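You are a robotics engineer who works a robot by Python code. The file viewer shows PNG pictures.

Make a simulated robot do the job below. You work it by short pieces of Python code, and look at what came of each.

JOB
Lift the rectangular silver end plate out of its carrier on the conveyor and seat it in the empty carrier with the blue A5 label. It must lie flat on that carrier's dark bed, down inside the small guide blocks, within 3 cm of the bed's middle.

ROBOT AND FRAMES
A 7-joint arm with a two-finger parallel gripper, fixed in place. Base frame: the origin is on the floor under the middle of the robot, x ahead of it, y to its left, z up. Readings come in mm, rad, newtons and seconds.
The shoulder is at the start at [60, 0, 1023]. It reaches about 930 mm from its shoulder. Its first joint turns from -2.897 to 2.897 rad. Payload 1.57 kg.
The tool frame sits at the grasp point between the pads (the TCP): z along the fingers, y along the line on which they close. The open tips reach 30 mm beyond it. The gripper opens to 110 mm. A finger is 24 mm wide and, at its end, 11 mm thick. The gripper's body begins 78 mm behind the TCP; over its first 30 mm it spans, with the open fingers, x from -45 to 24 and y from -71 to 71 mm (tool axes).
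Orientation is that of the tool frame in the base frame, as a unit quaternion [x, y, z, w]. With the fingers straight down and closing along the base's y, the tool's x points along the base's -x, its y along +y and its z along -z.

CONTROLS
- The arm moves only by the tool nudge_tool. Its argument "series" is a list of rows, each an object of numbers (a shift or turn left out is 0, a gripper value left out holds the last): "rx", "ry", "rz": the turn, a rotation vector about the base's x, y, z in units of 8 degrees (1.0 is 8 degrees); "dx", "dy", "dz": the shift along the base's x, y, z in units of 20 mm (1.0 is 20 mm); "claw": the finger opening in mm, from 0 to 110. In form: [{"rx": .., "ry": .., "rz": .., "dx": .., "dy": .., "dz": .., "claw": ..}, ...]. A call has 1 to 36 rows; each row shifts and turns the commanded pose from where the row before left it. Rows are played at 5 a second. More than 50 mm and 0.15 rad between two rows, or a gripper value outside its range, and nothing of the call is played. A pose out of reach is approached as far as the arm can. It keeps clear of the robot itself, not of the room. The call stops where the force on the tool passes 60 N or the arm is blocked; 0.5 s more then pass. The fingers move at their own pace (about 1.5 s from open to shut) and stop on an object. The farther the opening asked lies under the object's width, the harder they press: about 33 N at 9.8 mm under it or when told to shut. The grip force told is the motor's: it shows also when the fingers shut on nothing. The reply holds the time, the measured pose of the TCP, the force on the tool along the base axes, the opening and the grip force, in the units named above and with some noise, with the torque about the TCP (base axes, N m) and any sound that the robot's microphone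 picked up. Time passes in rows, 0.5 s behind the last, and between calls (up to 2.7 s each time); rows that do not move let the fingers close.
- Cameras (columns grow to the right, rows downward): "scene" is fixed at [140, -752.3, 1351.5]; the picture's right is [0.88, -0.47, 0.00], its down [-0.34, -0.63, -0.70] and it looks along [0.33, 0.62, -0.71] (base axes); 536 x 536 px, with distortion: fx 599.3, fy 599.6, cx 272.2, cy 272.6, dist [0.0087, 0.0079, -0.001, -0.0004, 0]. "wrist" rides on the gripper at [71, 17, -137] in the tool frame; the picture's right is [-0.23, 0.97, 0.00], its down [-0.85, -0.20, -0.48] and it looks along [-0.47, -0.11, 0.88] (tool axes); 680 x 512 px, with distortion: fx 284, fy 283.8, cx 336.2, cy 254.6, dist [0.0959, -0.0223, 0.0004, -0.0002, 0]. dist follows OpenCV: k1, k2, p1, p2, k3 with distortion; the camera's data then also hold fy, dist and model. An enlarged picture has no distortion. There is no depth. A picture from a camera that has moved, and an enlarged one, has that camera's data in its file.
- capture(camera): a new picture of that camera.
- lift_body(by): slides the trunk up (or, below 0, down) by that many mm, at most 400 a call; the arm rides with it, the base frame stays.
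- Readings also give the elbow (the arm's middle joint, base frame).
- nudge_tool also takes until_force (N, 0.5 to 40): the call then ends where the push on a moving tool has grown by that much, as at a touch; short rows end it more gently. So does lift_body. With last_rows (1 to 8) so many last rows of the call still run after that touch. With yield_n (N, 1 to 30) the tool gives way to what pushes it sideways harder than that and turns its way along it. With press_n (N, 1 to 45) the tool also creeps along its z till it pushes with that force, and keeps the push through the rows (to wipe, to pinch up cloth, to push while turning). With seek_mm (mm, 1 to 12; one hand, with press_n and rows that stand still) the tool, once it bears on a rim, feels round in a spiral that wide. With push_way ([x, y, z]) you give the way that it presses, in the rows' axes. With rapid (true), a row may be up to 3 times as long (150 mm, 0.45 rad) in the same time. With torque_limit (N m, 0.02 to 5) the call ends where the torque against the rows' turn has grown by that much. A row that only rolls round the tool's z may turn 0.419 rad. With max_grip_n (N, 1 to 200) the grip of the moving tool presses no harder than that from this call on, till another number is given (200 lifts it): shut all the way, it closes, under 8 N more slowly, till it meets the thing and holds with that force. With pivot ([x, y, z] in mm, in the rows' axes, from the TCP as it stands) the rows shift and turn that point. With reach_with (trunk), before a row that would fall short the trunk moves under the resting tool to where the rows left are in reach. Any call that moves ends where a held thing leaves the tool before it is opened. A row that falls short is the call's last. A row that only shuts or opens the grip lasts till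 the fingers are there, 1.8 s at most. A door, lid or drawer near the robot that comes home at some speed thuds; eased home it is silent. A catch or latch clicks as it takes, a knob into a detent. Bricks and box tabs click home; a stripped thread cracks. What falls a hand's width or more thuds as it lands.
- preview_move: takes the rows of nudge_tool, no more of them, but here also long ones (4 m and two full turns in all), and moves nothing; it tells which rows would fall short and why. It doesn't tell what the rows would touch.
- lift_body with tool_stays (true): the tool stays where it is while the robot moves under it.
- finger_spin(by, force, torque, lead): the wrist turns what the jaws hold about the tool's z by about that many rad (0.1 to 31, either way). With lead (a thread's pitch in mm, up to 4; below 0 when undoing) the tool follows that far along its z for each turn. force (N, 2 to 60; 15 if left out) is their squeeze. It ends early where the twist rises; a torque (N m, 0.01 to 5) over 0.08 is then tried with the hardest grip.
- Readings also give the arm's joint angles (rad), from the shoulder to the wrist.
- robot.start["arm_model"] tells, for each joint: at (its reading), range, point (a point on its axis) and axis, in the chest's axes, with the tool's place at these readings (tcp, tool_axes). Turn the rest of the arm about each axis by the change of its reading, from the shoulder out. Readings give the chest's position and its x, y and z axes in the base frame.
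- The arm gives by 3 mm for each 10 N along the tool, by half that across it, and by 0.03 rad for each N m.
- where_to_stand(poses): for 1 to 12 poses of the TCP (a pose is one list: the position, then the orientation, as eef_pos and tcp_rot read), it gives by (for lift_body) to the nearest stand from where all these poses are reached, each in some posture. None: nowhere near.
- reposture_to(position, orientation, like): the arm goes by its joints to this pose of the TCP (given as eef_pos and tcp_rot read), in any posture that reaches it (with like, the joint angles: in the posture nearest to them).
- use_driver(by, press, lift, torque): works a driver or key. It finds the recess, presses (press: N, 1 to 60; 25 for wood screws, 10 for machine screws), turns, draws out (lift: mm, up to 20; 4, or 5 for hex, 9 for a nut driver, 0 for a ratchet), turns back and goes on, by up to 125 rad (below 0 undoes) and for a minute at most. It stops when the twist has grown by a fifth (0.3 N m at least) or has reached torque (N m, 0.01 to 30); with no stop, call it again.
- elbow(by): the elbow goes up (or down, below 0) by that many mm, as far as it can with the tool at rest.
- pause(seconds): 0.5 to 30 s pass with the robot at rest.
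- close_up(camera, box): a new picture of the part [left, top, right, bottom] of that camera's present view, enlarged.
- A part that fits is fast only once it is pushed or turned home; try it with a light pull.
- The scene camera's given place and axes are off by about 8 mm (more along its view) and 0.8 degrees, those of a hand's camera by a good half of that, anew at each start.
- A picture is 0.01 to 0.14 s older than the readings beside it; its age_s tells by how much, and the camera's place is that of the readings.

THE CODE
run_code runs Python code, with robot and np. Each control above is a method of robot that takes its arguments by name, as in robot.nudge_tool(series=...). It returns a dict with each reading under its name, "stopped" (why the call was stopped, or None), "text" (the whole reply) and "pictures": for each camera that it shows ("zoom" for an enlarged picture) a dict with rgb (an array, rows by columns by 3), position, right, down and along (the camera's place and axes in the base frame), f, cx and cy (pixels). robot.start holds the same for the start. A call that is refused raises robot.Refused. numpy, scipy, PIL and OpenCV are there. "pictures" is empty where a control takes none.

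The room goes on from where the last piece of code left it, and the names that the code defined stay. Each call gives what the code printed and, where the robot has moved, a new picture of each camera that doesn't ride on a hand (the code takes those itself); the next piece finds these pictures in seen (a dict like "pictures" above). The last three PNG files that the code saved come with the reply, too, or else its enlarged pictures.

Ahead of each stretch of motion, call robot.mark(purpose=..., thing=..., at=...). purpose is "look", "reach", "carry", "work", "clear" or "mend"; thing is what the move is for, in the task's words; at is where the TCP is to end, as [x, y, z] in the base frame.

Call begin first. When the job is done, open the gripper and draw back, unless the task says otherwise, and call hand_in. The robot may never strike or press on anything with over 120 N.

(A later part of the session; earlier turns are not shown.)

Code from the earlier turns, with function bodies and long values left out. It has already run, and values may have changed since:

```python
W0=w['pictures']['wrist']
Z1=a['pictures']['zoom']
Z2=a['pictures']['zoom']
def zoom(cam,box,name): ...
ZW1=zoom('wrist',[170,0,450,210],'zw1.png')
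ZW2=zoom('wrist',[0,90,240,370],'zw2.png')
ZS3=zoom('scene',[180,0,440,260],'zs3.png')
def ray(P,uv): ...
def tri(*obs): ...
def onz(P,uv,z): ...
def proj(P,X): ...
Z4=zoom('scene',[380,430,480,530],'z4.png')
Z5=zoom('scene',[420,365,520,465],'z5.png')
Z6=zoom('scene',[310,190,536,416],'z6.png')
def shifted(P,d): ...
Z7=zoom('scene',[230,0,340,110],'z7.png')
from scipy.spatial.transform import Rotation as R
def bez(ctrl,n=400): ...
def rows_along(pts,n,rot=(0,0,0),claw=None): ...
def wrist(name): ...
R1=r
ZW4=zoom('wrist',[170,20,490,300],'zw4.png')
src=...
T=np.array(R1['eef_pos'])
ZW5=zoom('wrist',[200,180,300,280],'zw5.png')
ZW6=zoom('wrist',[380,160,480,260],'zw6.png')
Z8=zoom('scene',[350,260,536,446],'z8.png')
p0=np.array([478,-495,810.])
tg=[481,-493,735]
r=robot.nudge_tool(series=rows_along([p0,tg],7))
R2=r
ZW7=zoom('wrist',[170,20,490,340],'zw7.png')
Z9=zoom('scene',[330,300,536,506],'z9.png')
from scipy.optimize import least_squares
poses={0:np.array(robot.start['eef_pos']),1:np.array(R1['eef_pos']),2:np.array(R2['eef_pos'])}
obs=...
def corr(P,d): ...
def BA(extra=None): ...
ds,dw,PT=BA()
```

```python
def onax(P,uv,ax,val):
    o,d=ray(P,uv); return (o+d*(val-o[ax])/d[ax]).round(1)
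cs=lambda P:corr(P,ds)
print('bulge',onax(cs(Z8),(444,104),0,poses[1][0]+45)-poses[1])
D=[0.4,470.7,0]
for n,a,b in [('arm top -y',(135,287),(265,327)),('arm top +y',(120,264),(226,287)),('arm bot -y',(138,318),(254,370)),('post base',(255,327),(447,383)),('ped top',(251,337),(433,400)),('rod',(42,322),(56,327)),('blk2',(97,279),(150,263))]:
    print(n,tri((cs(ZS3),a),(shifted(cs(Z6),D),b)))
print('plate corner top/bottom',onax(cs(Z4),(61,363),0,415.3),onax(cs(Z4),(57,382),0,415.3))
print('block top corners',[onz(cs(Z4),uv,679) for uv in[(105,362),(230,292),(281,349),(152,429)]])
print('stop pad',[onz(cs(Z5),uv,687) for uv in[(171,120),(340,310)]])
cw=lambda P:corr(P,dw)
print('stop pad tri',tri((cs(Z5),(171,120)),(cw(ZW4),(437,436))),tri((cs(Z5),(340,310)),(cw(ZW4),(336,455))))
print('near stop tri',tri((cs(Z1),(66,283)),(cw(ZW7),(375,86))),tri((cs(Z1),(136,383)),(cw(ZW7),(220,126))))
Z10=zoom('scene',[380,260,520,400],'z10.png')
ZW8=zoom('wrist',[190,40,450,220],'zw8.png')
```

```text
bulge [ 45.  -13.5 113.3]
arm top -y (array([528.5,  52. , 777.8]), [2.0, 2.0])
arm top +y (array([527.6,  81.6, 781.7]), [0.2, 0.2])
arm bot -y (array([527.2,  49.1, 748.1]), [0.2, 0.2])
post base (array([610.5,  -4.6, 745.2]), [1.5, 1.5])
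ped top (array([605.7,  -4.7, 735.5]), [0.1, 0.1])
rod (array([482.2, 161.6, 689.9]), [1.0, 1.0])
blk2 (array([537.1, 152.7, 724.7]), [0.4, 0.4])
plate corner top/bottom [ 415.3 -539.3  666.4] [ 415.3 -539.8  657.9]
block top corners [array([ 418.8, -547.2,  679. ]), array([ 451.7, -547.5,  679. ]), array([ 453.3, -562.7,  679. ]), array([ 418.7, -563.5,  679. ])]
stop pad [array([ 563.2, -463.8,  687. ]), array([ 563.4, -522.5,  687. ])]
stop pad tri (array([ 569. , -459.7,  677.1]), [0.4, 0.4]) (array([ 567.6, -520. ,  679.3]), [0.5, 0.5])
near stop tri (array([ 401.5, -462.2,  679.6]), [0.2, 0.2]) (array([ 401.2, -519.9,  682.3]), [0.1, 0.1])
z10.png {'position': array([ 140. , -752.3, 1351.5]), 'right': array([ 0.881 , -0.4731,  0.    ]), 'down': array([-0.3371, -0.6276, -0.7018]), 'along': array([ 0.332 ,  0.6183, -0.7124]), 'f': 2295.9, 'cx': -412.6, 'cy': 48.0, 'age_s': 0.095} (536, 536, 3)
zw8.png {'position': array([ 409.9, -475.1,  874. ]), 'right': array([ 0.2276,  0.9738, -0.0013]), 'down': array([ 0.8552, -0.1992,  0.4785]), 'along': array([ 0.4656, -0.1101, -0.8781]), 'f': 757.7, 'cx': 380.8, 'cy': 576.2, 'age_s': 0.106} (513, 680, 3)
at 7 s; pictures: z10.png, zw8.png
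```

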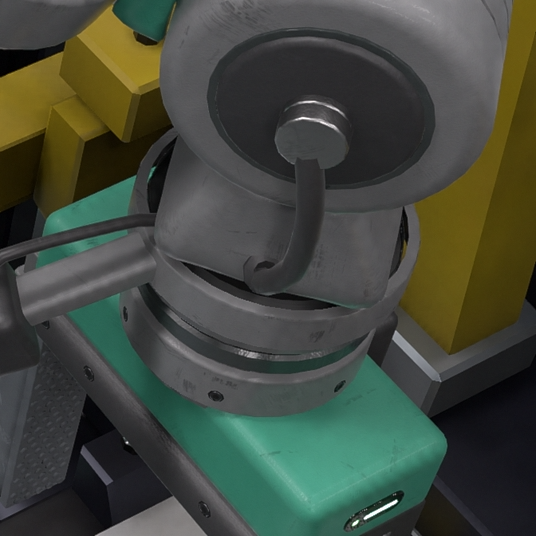

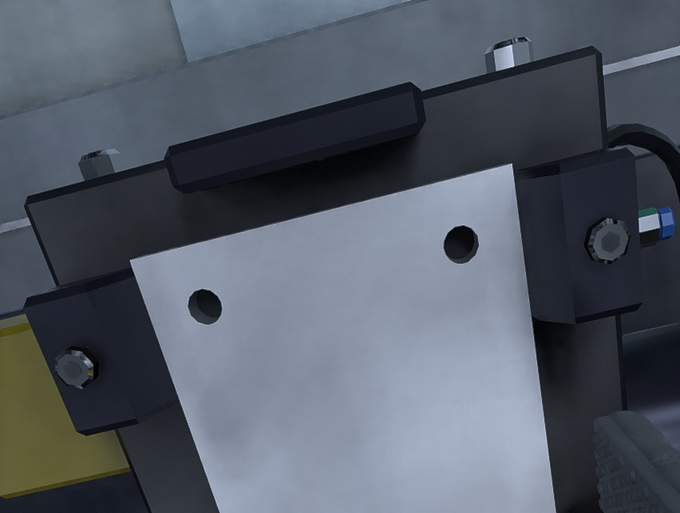

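```python
p0=np.array([481.2,-491.6,736.3]);tg=[490,-490.5,688.8]
robot.mark(purpose='reach',thing='silver end plate',at=tg)
r=robot.nudge_tool(series=rows_along(bez([p0,[490,-490.5,722],[490,-490.5,712],tg]),10),until_force=4);print(r['text'])
R3=r
W3=wrist('w3.png')
ZW9=zoom('wrist',[170,40,490,340],'zw9.png')
Z11=zoom('scene',[400,430,490,520],'z11.png')
```

```text
clock: 9.2
eef_pos: [489.8, -491.6, 689.6]
tcp_rot: [0.001, 1.0, 0.001, 0.0]
contact_force: [-1.0, -0.4, 2.6]
wrist_torque: [-0.15, 0.08, -0.03]
opening: 109.9
finger_force: 0.1
joint angles: [0.853, 1.173, 0.312, 0.534, 0.0, 1.122, -0.852]
elbow: [258.9, -227.4, 1058.7]
joints allow a turn about the tool's z of: [3.84, -2.094]
trunk travel left (down, up): [-430.0, 160.0]
chest position: [0.1, 1.4, 1023.3]
chest axes: [[1.0, 0.0, 0.0001], [0.0, 1.0, -0.0001], [-0.0001, 0.0001, 1.0]]
zw9.png {'position': array([ 417. , -474. ,  826.5]), 'right': array([ 2.287e-01,  9.735e-01, -3.000e-04]), 'down': array([ 0.8543, -0.2005,  0.4795]), 'along': array([ 0.4667, -0.1099, -0.8775]), 'f': 501.7, 'cx': 349.9, 'cy': 363.5, 'age_s': 0.103} (513, 680, 3)
z11.png {'position': array([ 140. , -752.3, 1351.5]), 'right': array([ 0.881 , -0.4731,  0.    ]), 'down': array([-0.3371, -0.6276, -0.7018]), 'along': array([ 0.332 ,  0.6183, -0.7124]), 'f': 3573.8, 'cx': -761.6, 'cy': -937.7, 'age_s': 0.092} (536, 536, 3)
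at 9 s; pictures: scene, w3.png, zw9.png, z11.png
```

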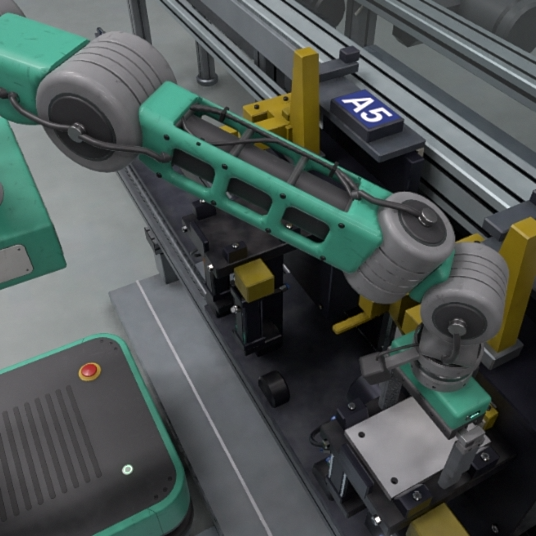

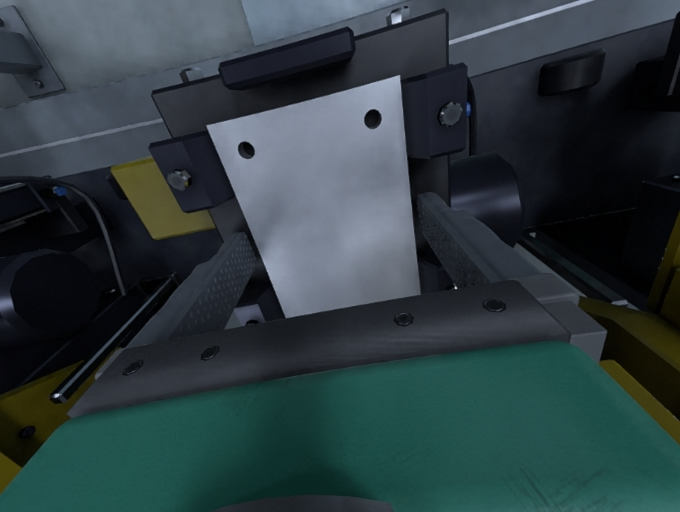

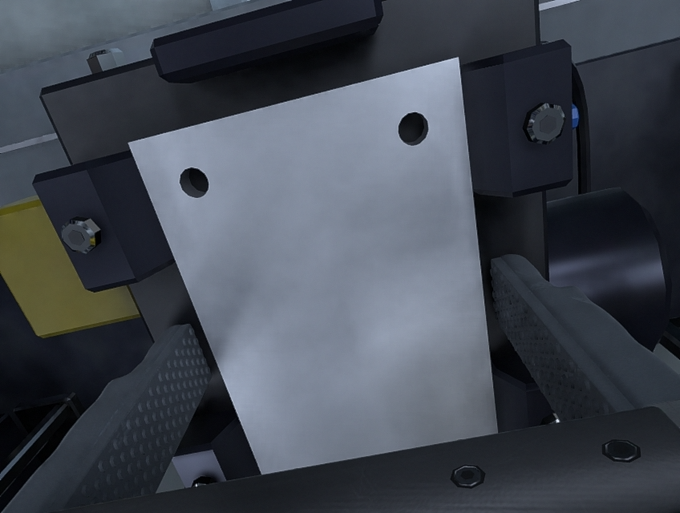

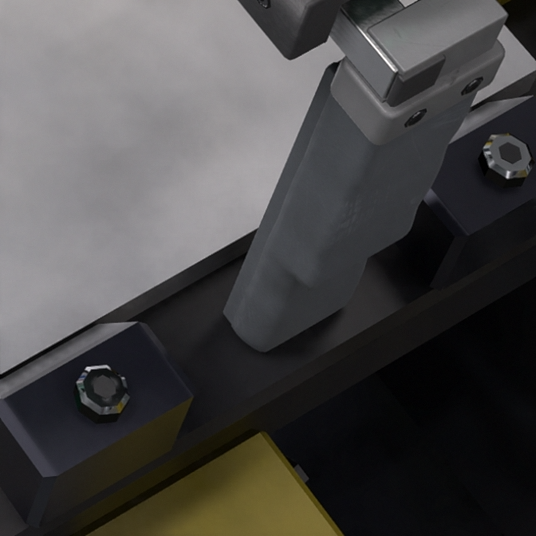

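```python
robot.mark(purpose='reach',thing='silver end plate',at=[490,-490.7,690.2])
r=robot.nudge_tool(series=[dict(dz=0.06,dy=0.02,claw=104),dict(claw=80),dict(),dict(),dict()]);print(r['text'])
R4=r
W4=wrist('w4.png')
ZW10=zoom('wrist',[170,40,490,340],'zw10.png')
Z12=zoom('scene',[400,430,490,520],'z12.png')
```

```text
clock: 10.9
eef_pos: [487.5, -490.5, 690.2]
tcp_rot: [0.0, 1.0, 0.001, 0.0]
contact_force: [1.1, 2.7, 0.6]
mean force: [0.42, 2.03, 2.54]
wrist_torque: [-0.25, 0.01, 0.13]
opening: 97.4
finger_force: 33.7
joint angles: [0.853, 1.162, 0.319, 0.543, 0.0, 1.117, -0.853]
elbow: [258.8, -227.9, 1061.7]
joints allow a turn about the tool's z of: [3.84, -2.094]
trunk travel left (down, up): [-430.0, 160.0]
chest position: [0.1, 1.5, 1023.3]
chest axes: [[1.0, 0.0, 0.0001], [0.0, 1.0, -0.0003], [-0.0001, 0.0003, 1.0]]
zw10.png {'position': array([ 418. , -473.6,  827.9]), 'right': array([0.2252, 0.9743, 0.0011]), 'down': array([ 0.8556, -0.1984,  0.4782]), 'along': array([ 0.466 , -0.1067, -0.8783]), 'f': 501.7, 'cx': 349.9, 'cy': 363.5, 'age_s': 0.107} (513, 680, 3)
z12.png {'position': array([ 140. , -752.3, 1351.5]), 'right': array([ 0.881 , -0.4731,  0.    ]), 'down': array([-0.3371, -0.6276, -0.7018]), 'along': array([ 0.332 ,  0.6183, -0.7124]), 'f': 3573.8, 'cx': -761.6, 'cy': -937.7, 'age_s': 0.096} (536, 536, 3)
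at 11 s; pictures: scene, w4.png, zw10.png, z12.png
```

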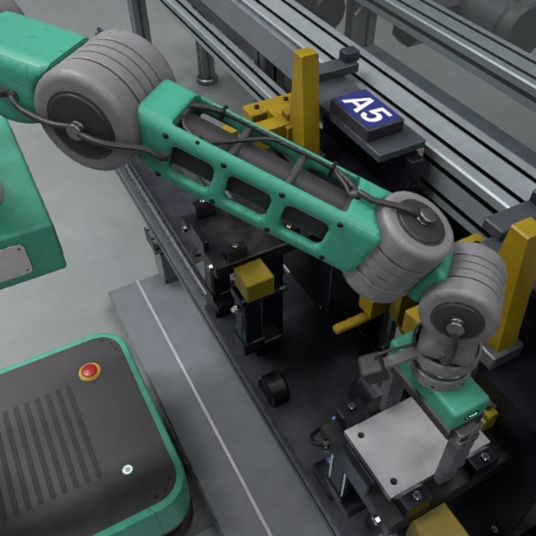

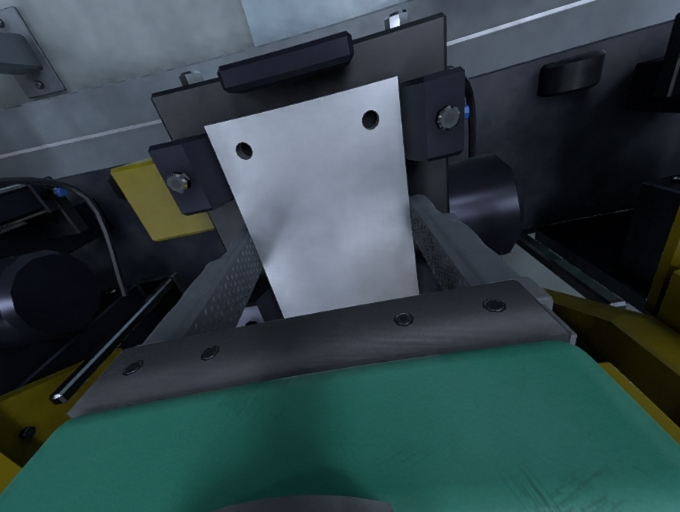

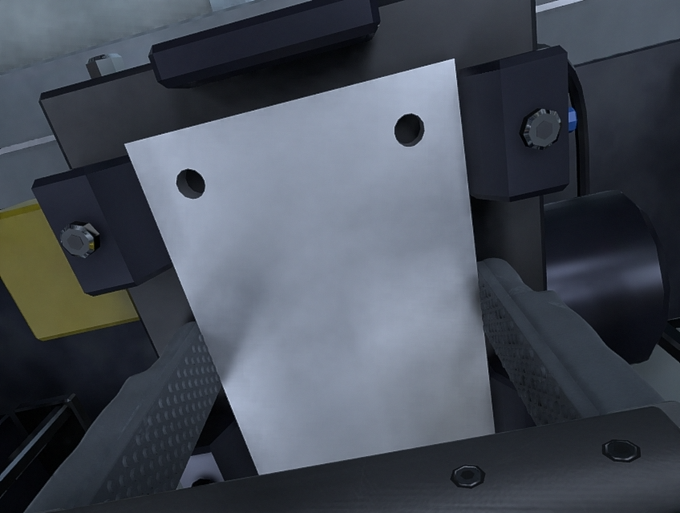

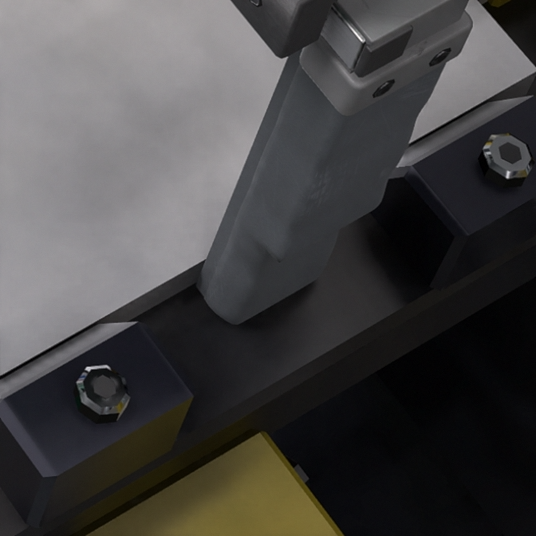

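```python
print('bar bolt',tri((cs(Z6),(258,185)),(cw(ZW2),(99,338))),tri((cs(Z6),(342,150)),(cw(ZW2),(157,409))))
p0=np.array([489.3,-490.6,690.3]);tg=[486.3,-490.6,735]
robot.mark(purpose='carry',thing='silver end plate',at=tg)
r=robot.nudge_tool(series=rows_along([p0,tg],8));print(r['text'])
R5=r
W5=wrist('w5.png')
ZW11=zoom('wrist',[170,40,490,340],'zw11.png')
Z13=zoom('scene',[330,320,536,526],'z13.png')
```

```text
bar bolt (array([ 590.1, -335.2,  778.6]), [0.7, 0.7]) (array([ 650. , -335.6,  778.3]), [1.0, 1.0])
clock: 13.0
eef_pos: [485.2, -491.8, 734.7]
tcp_rot: [0.001, 1.0, 0.0, 0.0]
contact_force: [0.2, 0.8, -3.6]
wrist_torque: [-0.03, 0.0, -0.01]
opening: 97.4
finger_force: 32.9
joint angles: [0.857, 1.049, 0.335, 0.604, 0.002, 1.152, -0.857]
elbow: [250.9, -224.0, 1093.3]
joints allow a turn about the tool's z of: [3.84, -2.094]
trunk travel left (down, up): [-430.0, 160.0]
chest position: [0.3, 1.2, 1023.3]
chest axes: [[1.0, 0.0, -0.0001], [0.0, 1.0, 0.0002], [0.0001, -0.0002, 1.0]]
zw11.png {'position': array([ 413.6, -474.2,  871.4]), 'right': array([ 2.279e-01,  9.736e-01, -8.000e-04]), 'down': array([ 0.8554, -0.1997,  0.4779]), 'along': array([ 0.4651, -0.1096, -0.8784]), 'f': 501.7, 'cx': 349.9, 'cy': 363.5, 'age_s': 0.091} (513, 680, 3)
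z13.png {'position': array([ 140. , -752.3, 1351.5]), 'right': array([ 0.881 , -0.4731,  0.    ]), 'down': array([-0.3371, -0.6276, -0.7018]), 'along': array([ 0.332 ,  0.6183, -0.7124]), 'f': 1561.8, 'cx': -150.7, 'cy': -123.7, 'age_s': 0.113} (536, 536, 3)
at 13 s; pictures: scene, w5.png, zw11.png, z13.png
```

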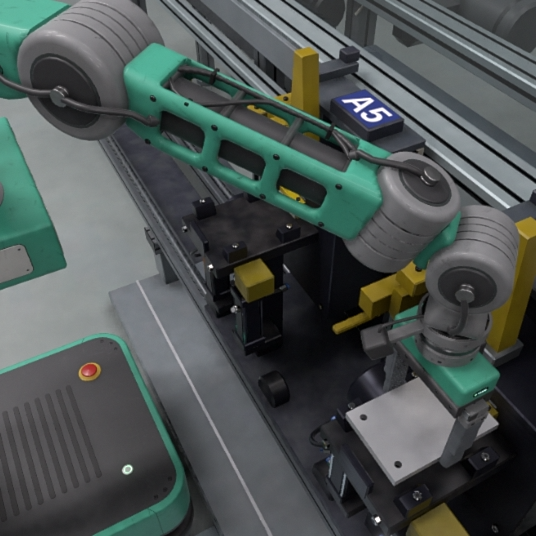

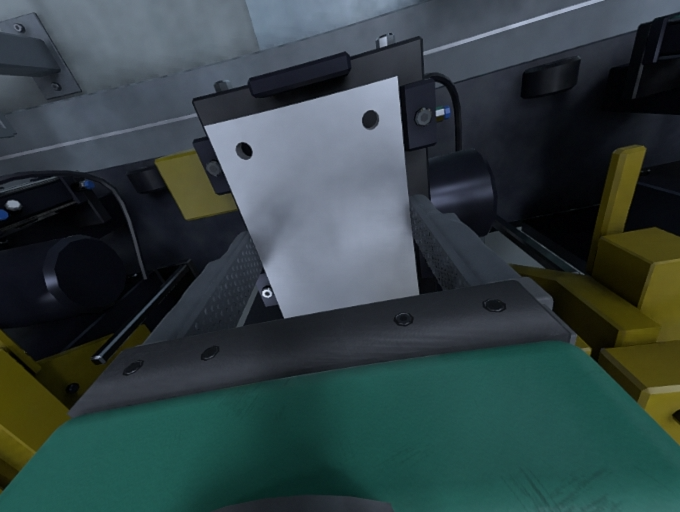

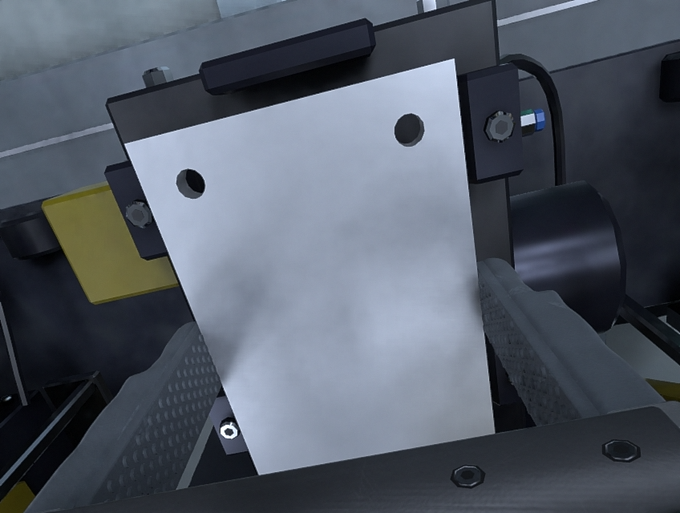

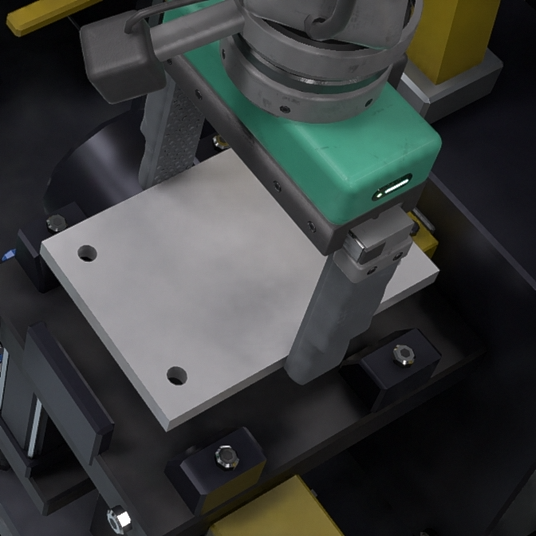

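```python
p0=np.array([485.5,-491.2,734.7]);tg=[486,-20,740]
path=bez([p0,[478,-496,860],[435,-490,900],[440,-130,850],[484,-20,830],tg])
def gap(lo1,hi1,lo2,hi2): return np.linalg.norm(np.maximum(0,np.maximum(np.array(lo2)-hi1,np.array(lo1)-hi2)))
obst={'src arm':([523,-424,745],[700,-300,786]),'rod':([478,-320,675],[600,-300,695]),'dst arm':([523,47,745],[700,170,786]),'tower':([590,-700,0],[800,300,920])}
mins={n:round(min(gap(p+[-76,-50,-31],p+[78,50,-20],*b) for p in path),1) for n,b in obst.items()};print(mins)
rows=rows_along(path,30)
print(max(np.linalg.norm([q['dx'],q['dy'],q['dz']])*20 for q in rows),path[::40].round(0))
pv=robot.preview_move(series=rows)['text'];print(pv)
if min(mins.values())>12 and 'every row' in pv:
    robot.mark(purpose='carry',thing='silver end plate',at=tg)
    r=robot.nudge_tool(series=rows);print(r['text']);R6=r
    W6=wrist('w6.png')
    ZW12=zoom('wrist',[170,40,490,340],'zw12.png')
    Z14=zoom('scene',[170,130,340,300],'z14.png')
```

```text
{'src arm': np.float64(4.0), 'rod': np.float64(121.5), 'dst arm': np.float64(20.3), 'tower': np.float64(26.0)}
31.676023616224885 [[ 486. -491.  735.]
 [ 479. -490.  789.]
 [ 470. -471.  827.]
 [ 461. -430.  849.]
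 [ 455. -367.  858.]
 [ 454. -289.  857.]
 [ 457. -206.  847.]
 [ 464. -130.  831.]
 [ 473.  -69.  808.]
 [ 482.  -31.  778.]]
every row is in reach
at 13 s; pictures: scene
```

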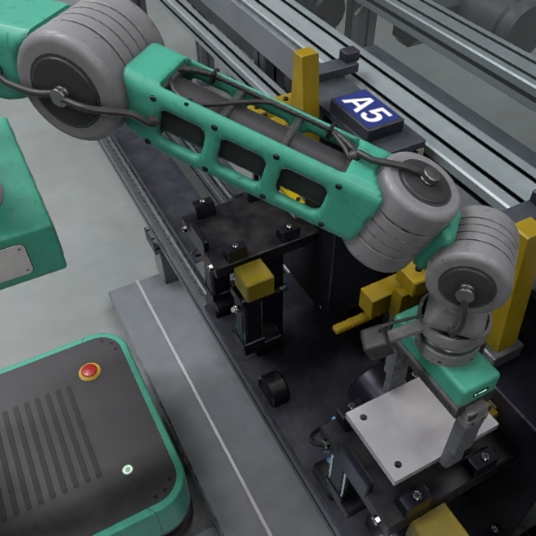

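```python
path=bez([p0,[478,-494,850],[440,-505,900],[425,-470,890],[445,-110,850],[484,-20,820],tg])
mins={n:round(min(gap(p+[-76,-50,-31],p+[78,50,-20],*b) for p in path),1) for n,b in obst.items()};print(mins)
rows=rows_along(path,32)
print(max(np.linalg.norm([q['dx'],q['dy'],q['dz']])*20 for q in rows),path[::40].round(0))
pv=robot.preview_move(series=rows)['text'];print(pv)
if min(mins.values())>15 and 'every row' in pv:
    robot.mark(purpose='carry',thing='silver end plate',at=tg)
    r=robot.nudge_tool(series=rows);print(r['text']);R6=r
    W6=wrist('w6.png')
    ZW12=zoom('wrist',[170,40,490,340],'zw12.png')
    Z14=zoom('scene',[170,130,340,300],'z14.png')
```

```text
{'src arm': np.float64(17.4), 'rod': np.float64(121.5), 'dst arm': np.float64(20.5), 'tower': np.float64(26.0)}
31.090762145017973 [[ 486. -491.  735.]
 [ 477. -493.  794.]
 [ 466. -487.  835.]
 [ 455. -464.  860.]
 [ 448. -418.  870.]
 [ 446. -346.  868.]
 [ 449. -257.  857.]
 [ 458. -165.  838.]
 [ 470.  -86.  813.]
 [ 481.  -35.  781.]]
every row is in reach
clock: 19.7
eef_pos: [485.0, -21.1, 739.9]
tcp_rot: [0.001, 1.0, 0.0, 0.0]
contact_force: [0.5, 0.9, -3.2]
wrist_torque: [0.0, 0.02, 0.0]
opening: 97.4
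finger_force: 33.5
joint angles: [0.049, 0.122, 0.777, 1.564, 0.002, 0.681, -0.049]
elbow: [225.4, -5.7, 1248.9]
joints allow a turn about the tool's z of: [2.967, -2.967]
trunk travel left (down, up): [-430.0, 160.0]
chest position: [0.3, 1.5, 1023.3]
chest axes: [[1.0, 0.0, -0.0001], [0.0, 1.0, -0.0001], [0.0001, 0.0001, 1.0]]
zw12.png {'position': array([414.6,  -3.5, 876.7]), 'right': array([ 0.2296,  0.9733, -0.0016]), 'down': array([ 0.8546, -0.2008,  0.479 ]), 'along': array([ 0.4659, -0.1112, -0.8778]), 'f': 501.7, 'cx': 349.9, 'cy': 363.5, 'age_s': 0.109} (513, 680, 3)
z14.png {'position': array([ 140. , -752.3, 1351.5]), 'right': array([ 0.881 , -0.4731,  0.    ]), 'down': array([-0.3371, -0.6276, -0.7018]), 'along': array([ 0.332 ,  0.6183, -0.7124]), 'f': 1889.7, 'cx': 322.1, 'cy': 449.2, 'age_s': 0.097} (536, 536, 3)
at 20 s; pictures: scene, w6.png, zw12.png, z14.png
```

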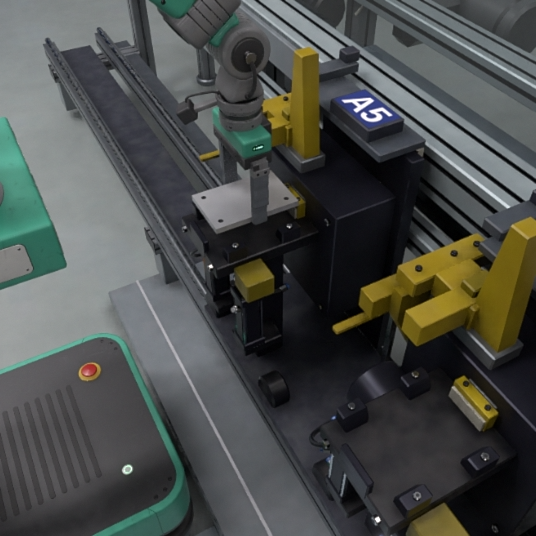

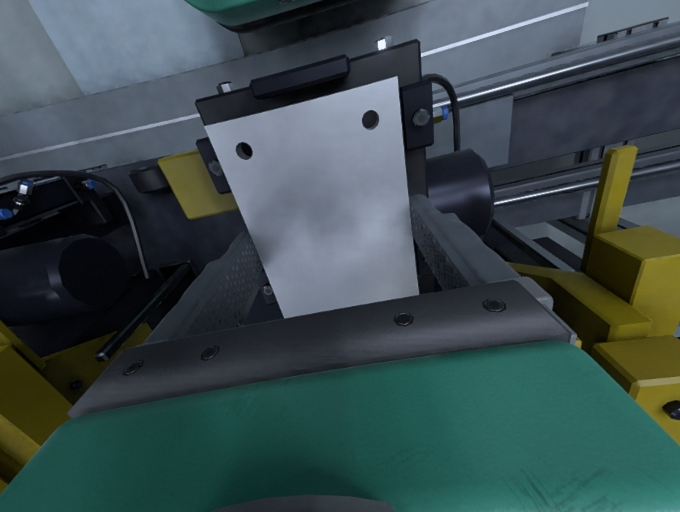

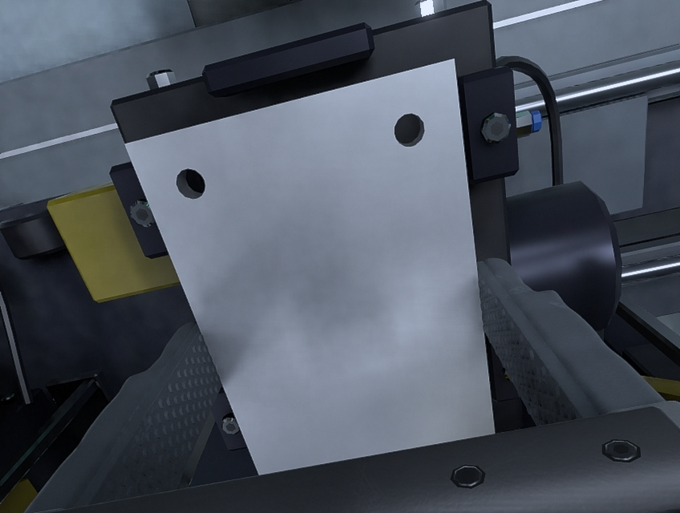

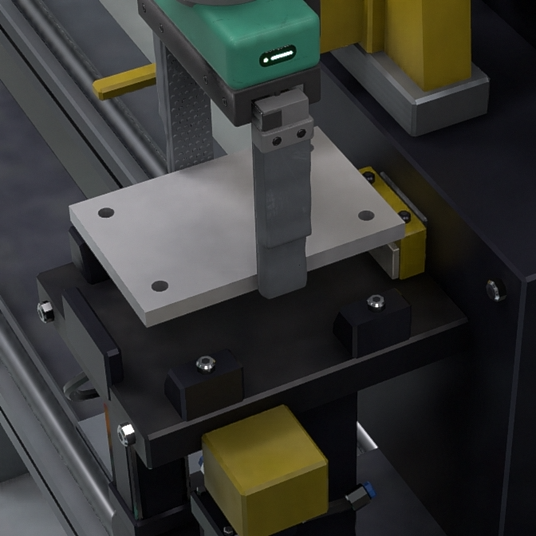

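```python
def rel(P,bp,bm,zplate):
    Q=cw(P);a=onz(Q,bp,685.2);b=onz(Q,bm,685.2);h1=onz(Q,(409,130),zplate);h2=onz(Q,(190.5,183.5),zplate)
    print('tcp from cam',P['position']-[-71,17,137],'bolts',a,b,'mid',(a+b)/2,'yaw',np.degrees(np.arctan2(*(a-b)[:2])).round(2),'| holes mid',(h1+h2)/2,np.linalg.norm(h1-h2).round(1),'yaw',np.degrees(np.arctan2(*(h1-h2)[:2])).round(2),'diff',((h1+h2)-(a+b))[:2]/2)
rel(ZW10,(544,129),(76,240),667.3)
rel(ZW11,(501,126),(136,215),711.5)
rel(ZW12,(497,128),(141,214),716.8)
```

```text
tcp from cam [ 489.  -490.6  690.9] bolts [ 436.2 -423.   685.2] [ 436.4 -557.4  685.2] mid [ 436.3 -490.2  685.2] yaw -0.09 | holes mid [ 430.3  -490.55  667.3 ] 68.7 yaw -0.17 diff [-6.   -0.35]
tcp from cam [ 484.6 -491.2  734.4] bolts [ 433.6 -424.   685.2] [ 433.9 -558.2  685.2] mid [ 433.75 -491.1   685.2 ] yaw -0.13 | holes mid [ 425.65 -491.45  711.5 ] 68.5 yaw 0.08 diff [-8.1  -0.35]
tcp from cam [485.6 -20.5 739.7] bolts [435.8  46.4 685.2] [435.7 -88.2 685.2] mid [435.75 -20.9  685.2 ] yaw 0.04 | holes mid [426.8 -20.9 716.8] 68.6 yaw 0.17 diff [-8.95  0.  ]
at 20 s; pictures: none, as the robot has not moved
```

```python
p0=np.array([485.3,-20.8,739.8]);tg=[485.3,-20.8,688.8]
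robot.mark(purpose='carry',thing='silver end plate',at=tg)
r=robot.nudge_tool(series=rows_along([p0,tg],14),until_force=6);print(r['text']);R7=r
W7=wrist('w7.png')
ZW13=zoom('wrist',[170,40,490,340],'zw13.png')
Z15=zoom('scene',[180,160,330,310],'z15.png')
```

```text
clock: 23.5
eef_pos: [487.9, -20.6, 691.2]
tcp_rot: [0.0, 1.0, 0.001, 0.0]
contact_force: [0.8, 3.6, -4.7]
wrist_torque: [0.09, -0.03, -0.08]
opening: 97.4
finger_force: 33.0
joint angles: [0.051, 0.239, 0.813, 1.501, 0.0, 0.588, -0.049]
elbow: [252.3, -11.0, 1219.4]
joints allow a turn about the tool's z of: [2.967, -2.967]
trunk travel left (down, up): [-430.0, 160.0]
chest position: [0.4, 1.7, 1023.2]
chest axes: [[1.0, 0.0, -0.0002], [0.0, 1.0, -0.0003], [0.0002, 0.0003, 1.0]]
stopped in row 14: the force on the tool changed by as much as was asked; the commanded pose now lies on the row's line, as far along as the tool got
zw13.png {'position': array([415.8,  -3.7, 827.1]), 'right': array([ 2.285e-01,  9.736e-01, -4.000e-04]), 'down': array([ 0.8548, -0.2004,  0.4787]), 'along': array([ 0.466 , -0.1097, -0.878 ]), 'f': 501.7, 'cx': 349.9, 'cy': 363.5, 'age_s': 0.093} (513, 680, 3)
z15.png {'position': array([ 140. , -752.3, 1351.5]), 'right': array([ 0.881 , -0.4731,  0.    ]), 'down': array([-0.3371, -0.6276, -0.7018]), 'along': array([ 0.332 ,  0.6183, -0.7124]), 'f': 2142.3, 'cx': 329.4, 'cy': 402.1, 'age_s': 0.115} (536, 536, 3)
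at 23 s; pictures: scene, w7.png, zw13.png, z15.png
```

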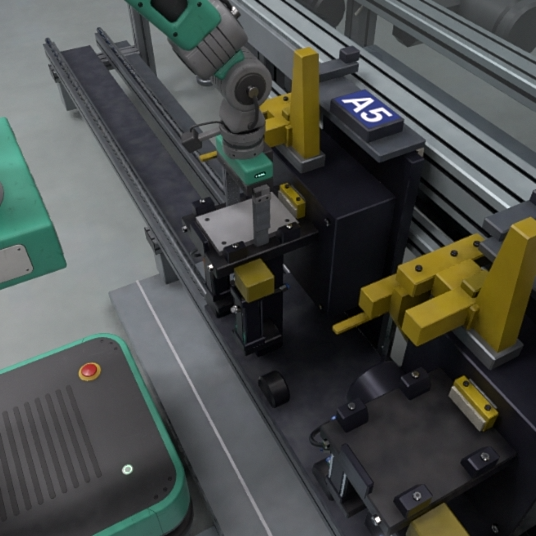

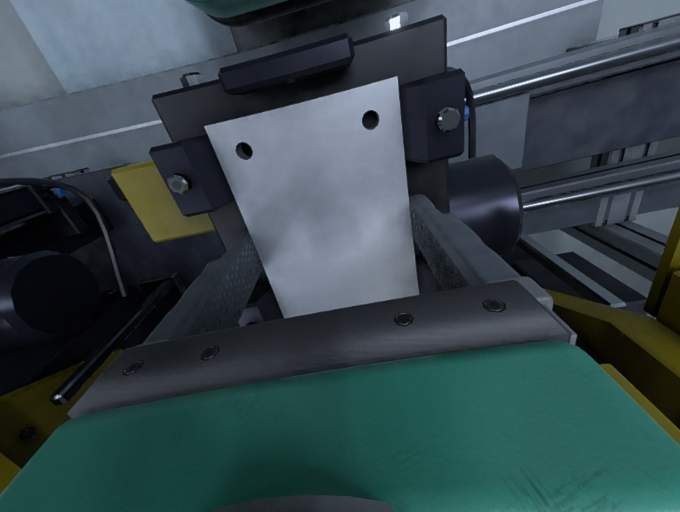

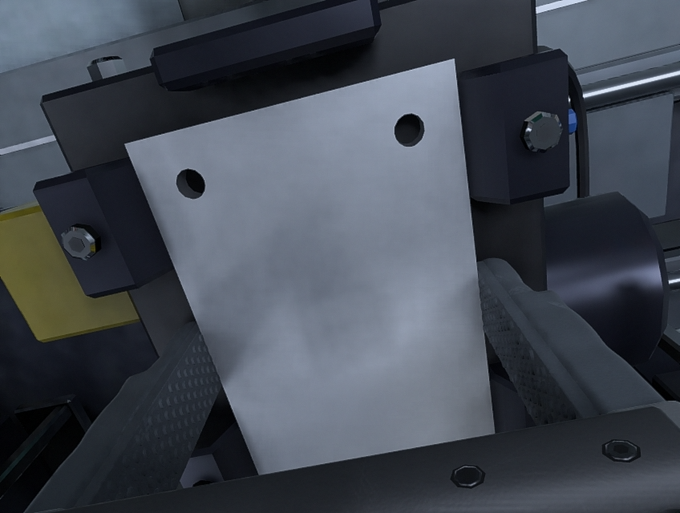

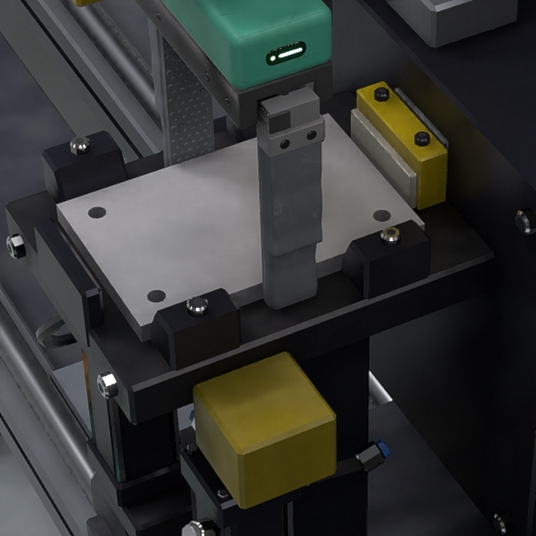

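```python
p0=np.array([487,-20.7,690.0]);tg=[470,-20.7,850]
robot.mark(purpose='clear',thing='silver end plate',at=tg)
r=robot.nudge_tool(series=[dict(dz=-0.02),dict(claw=110),dict()]+rows_along(bez([p0,[487,-20.7,770],tg]),12));print(r['text'])
W8=wrist('w8.png')
ZW14=zoom('wrist',[210,60,450,300],'zw14.png')
Z16=zoom('scene',[180,160,330,310],'z16.png')
```

```text
clock: 27.1
eef_pos: [469.2, -21.0, 849.1]
tcp_rot: [0.0, 1.0, 0.001, 0.0]
contact_force: [0.2, -0.2, 0.5]
wrist_torque: [0.0, 0.01, -0.01]
opening: 109.9
finger_force: 0.1
joint angles: [0.056, -0.113, 0.661, 1.688, 0.0, 0.904, -0.054]
elbow: [154.5, -4.9, 1292.8]
joints allow a turn about the tool's z of: [2.967, -2.793]
trunk travel left (down, up): [-430.0, 160.0]
chest position: [0.3, 1.6, 1023.3]
chest axes: [[1.0, 0.0, -0.0001], [0.0, 1.0, -0.0001], [0.0001, 0.0001, 1.0]]
zw14.png {'position': array([398.6,  -4.8, 987.2]), 'right': array([ 2.272e-01,  9.739e-01, -9.000e-04]), 'down': array([ 0.855, -0.199,  0.479]), 'along': array([ 0.4663, -0.1095, -0.8778]), 'f': 625.3, 'cx': 352.9, 'cy': 413.4, 'age_s': 0.11} (513, 680, 3)
z16.png {'position': array([ 140. , -752.3, 1351.5]), 'right': array([ 0.881 , -0.4731,  0.    ]), 'down': array([-0.3371, -0.6276, -0.7018]), 'along': array([ 0.332 ,  0.6183, -0.7124]), 'f': 2142.3, 'cx': 329.4, 'cy': 402.1, 'age_s': 0.099} (536, 536, 3)
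at 27 s; pictures: scene, w8.png, zw14.png, z16.png
```

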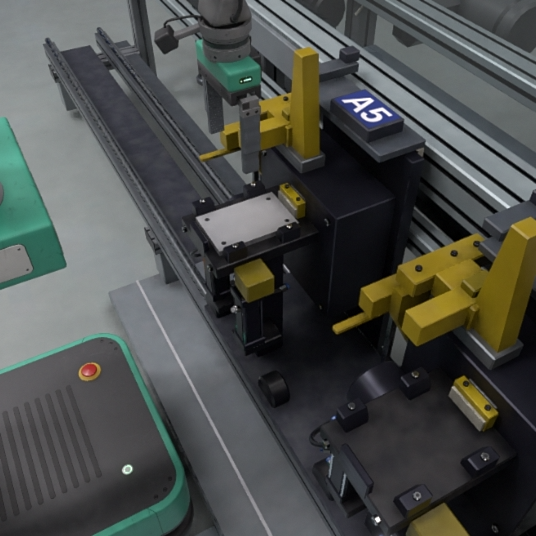

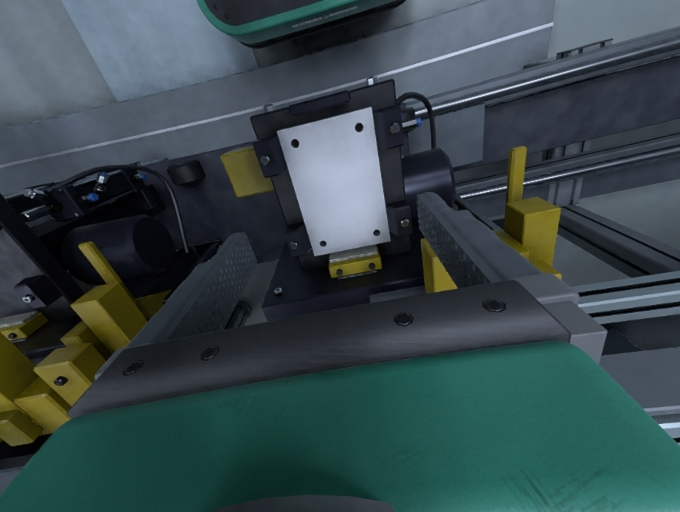

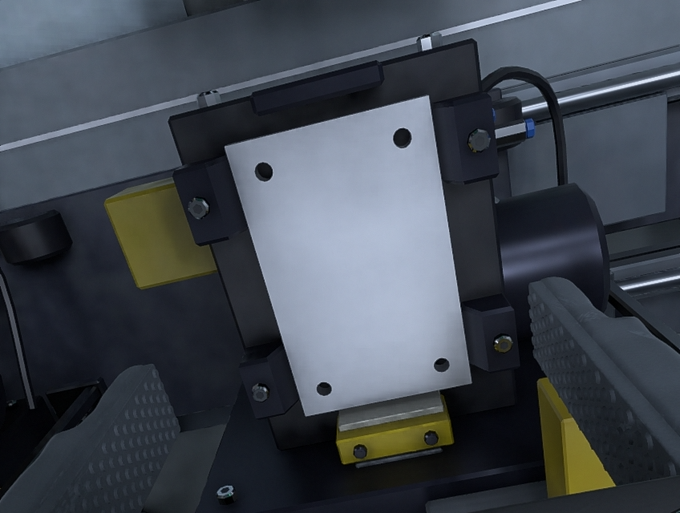

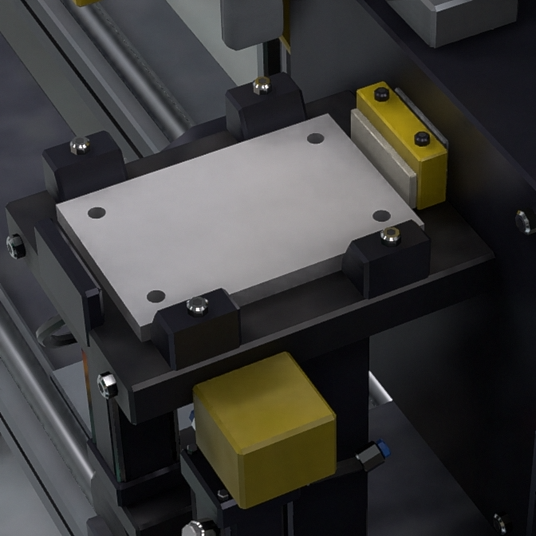

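```python
H=[tri((cs(Z16),a),(cw(ZW14),b))[0] for a,b in[((97,213),(402.5,137.5)),((315,138.5),(441,365)),((381.5,216),(324,389)),((156,296),(263.5,171.5))]]
print(H,np.mean(H,0),'bed middle',((PT['dbed+x-y'][0]+PT['dbed-x-y'][0])/2).round(1),-19.7)
```

```text
[array([428.8,  14. , 667.4]), array([549.1,  13.8, 667.8]), array([549.3, -54.3, 667.7]), array([428.6, -54.4, 668.3])] [488.95  -20.225 667.8  ] bed middle 493.0 -19.7
at 27 s; pictures: none, as the robot has not moved
```

Request:
hand_in()

```text
Handed in.
```

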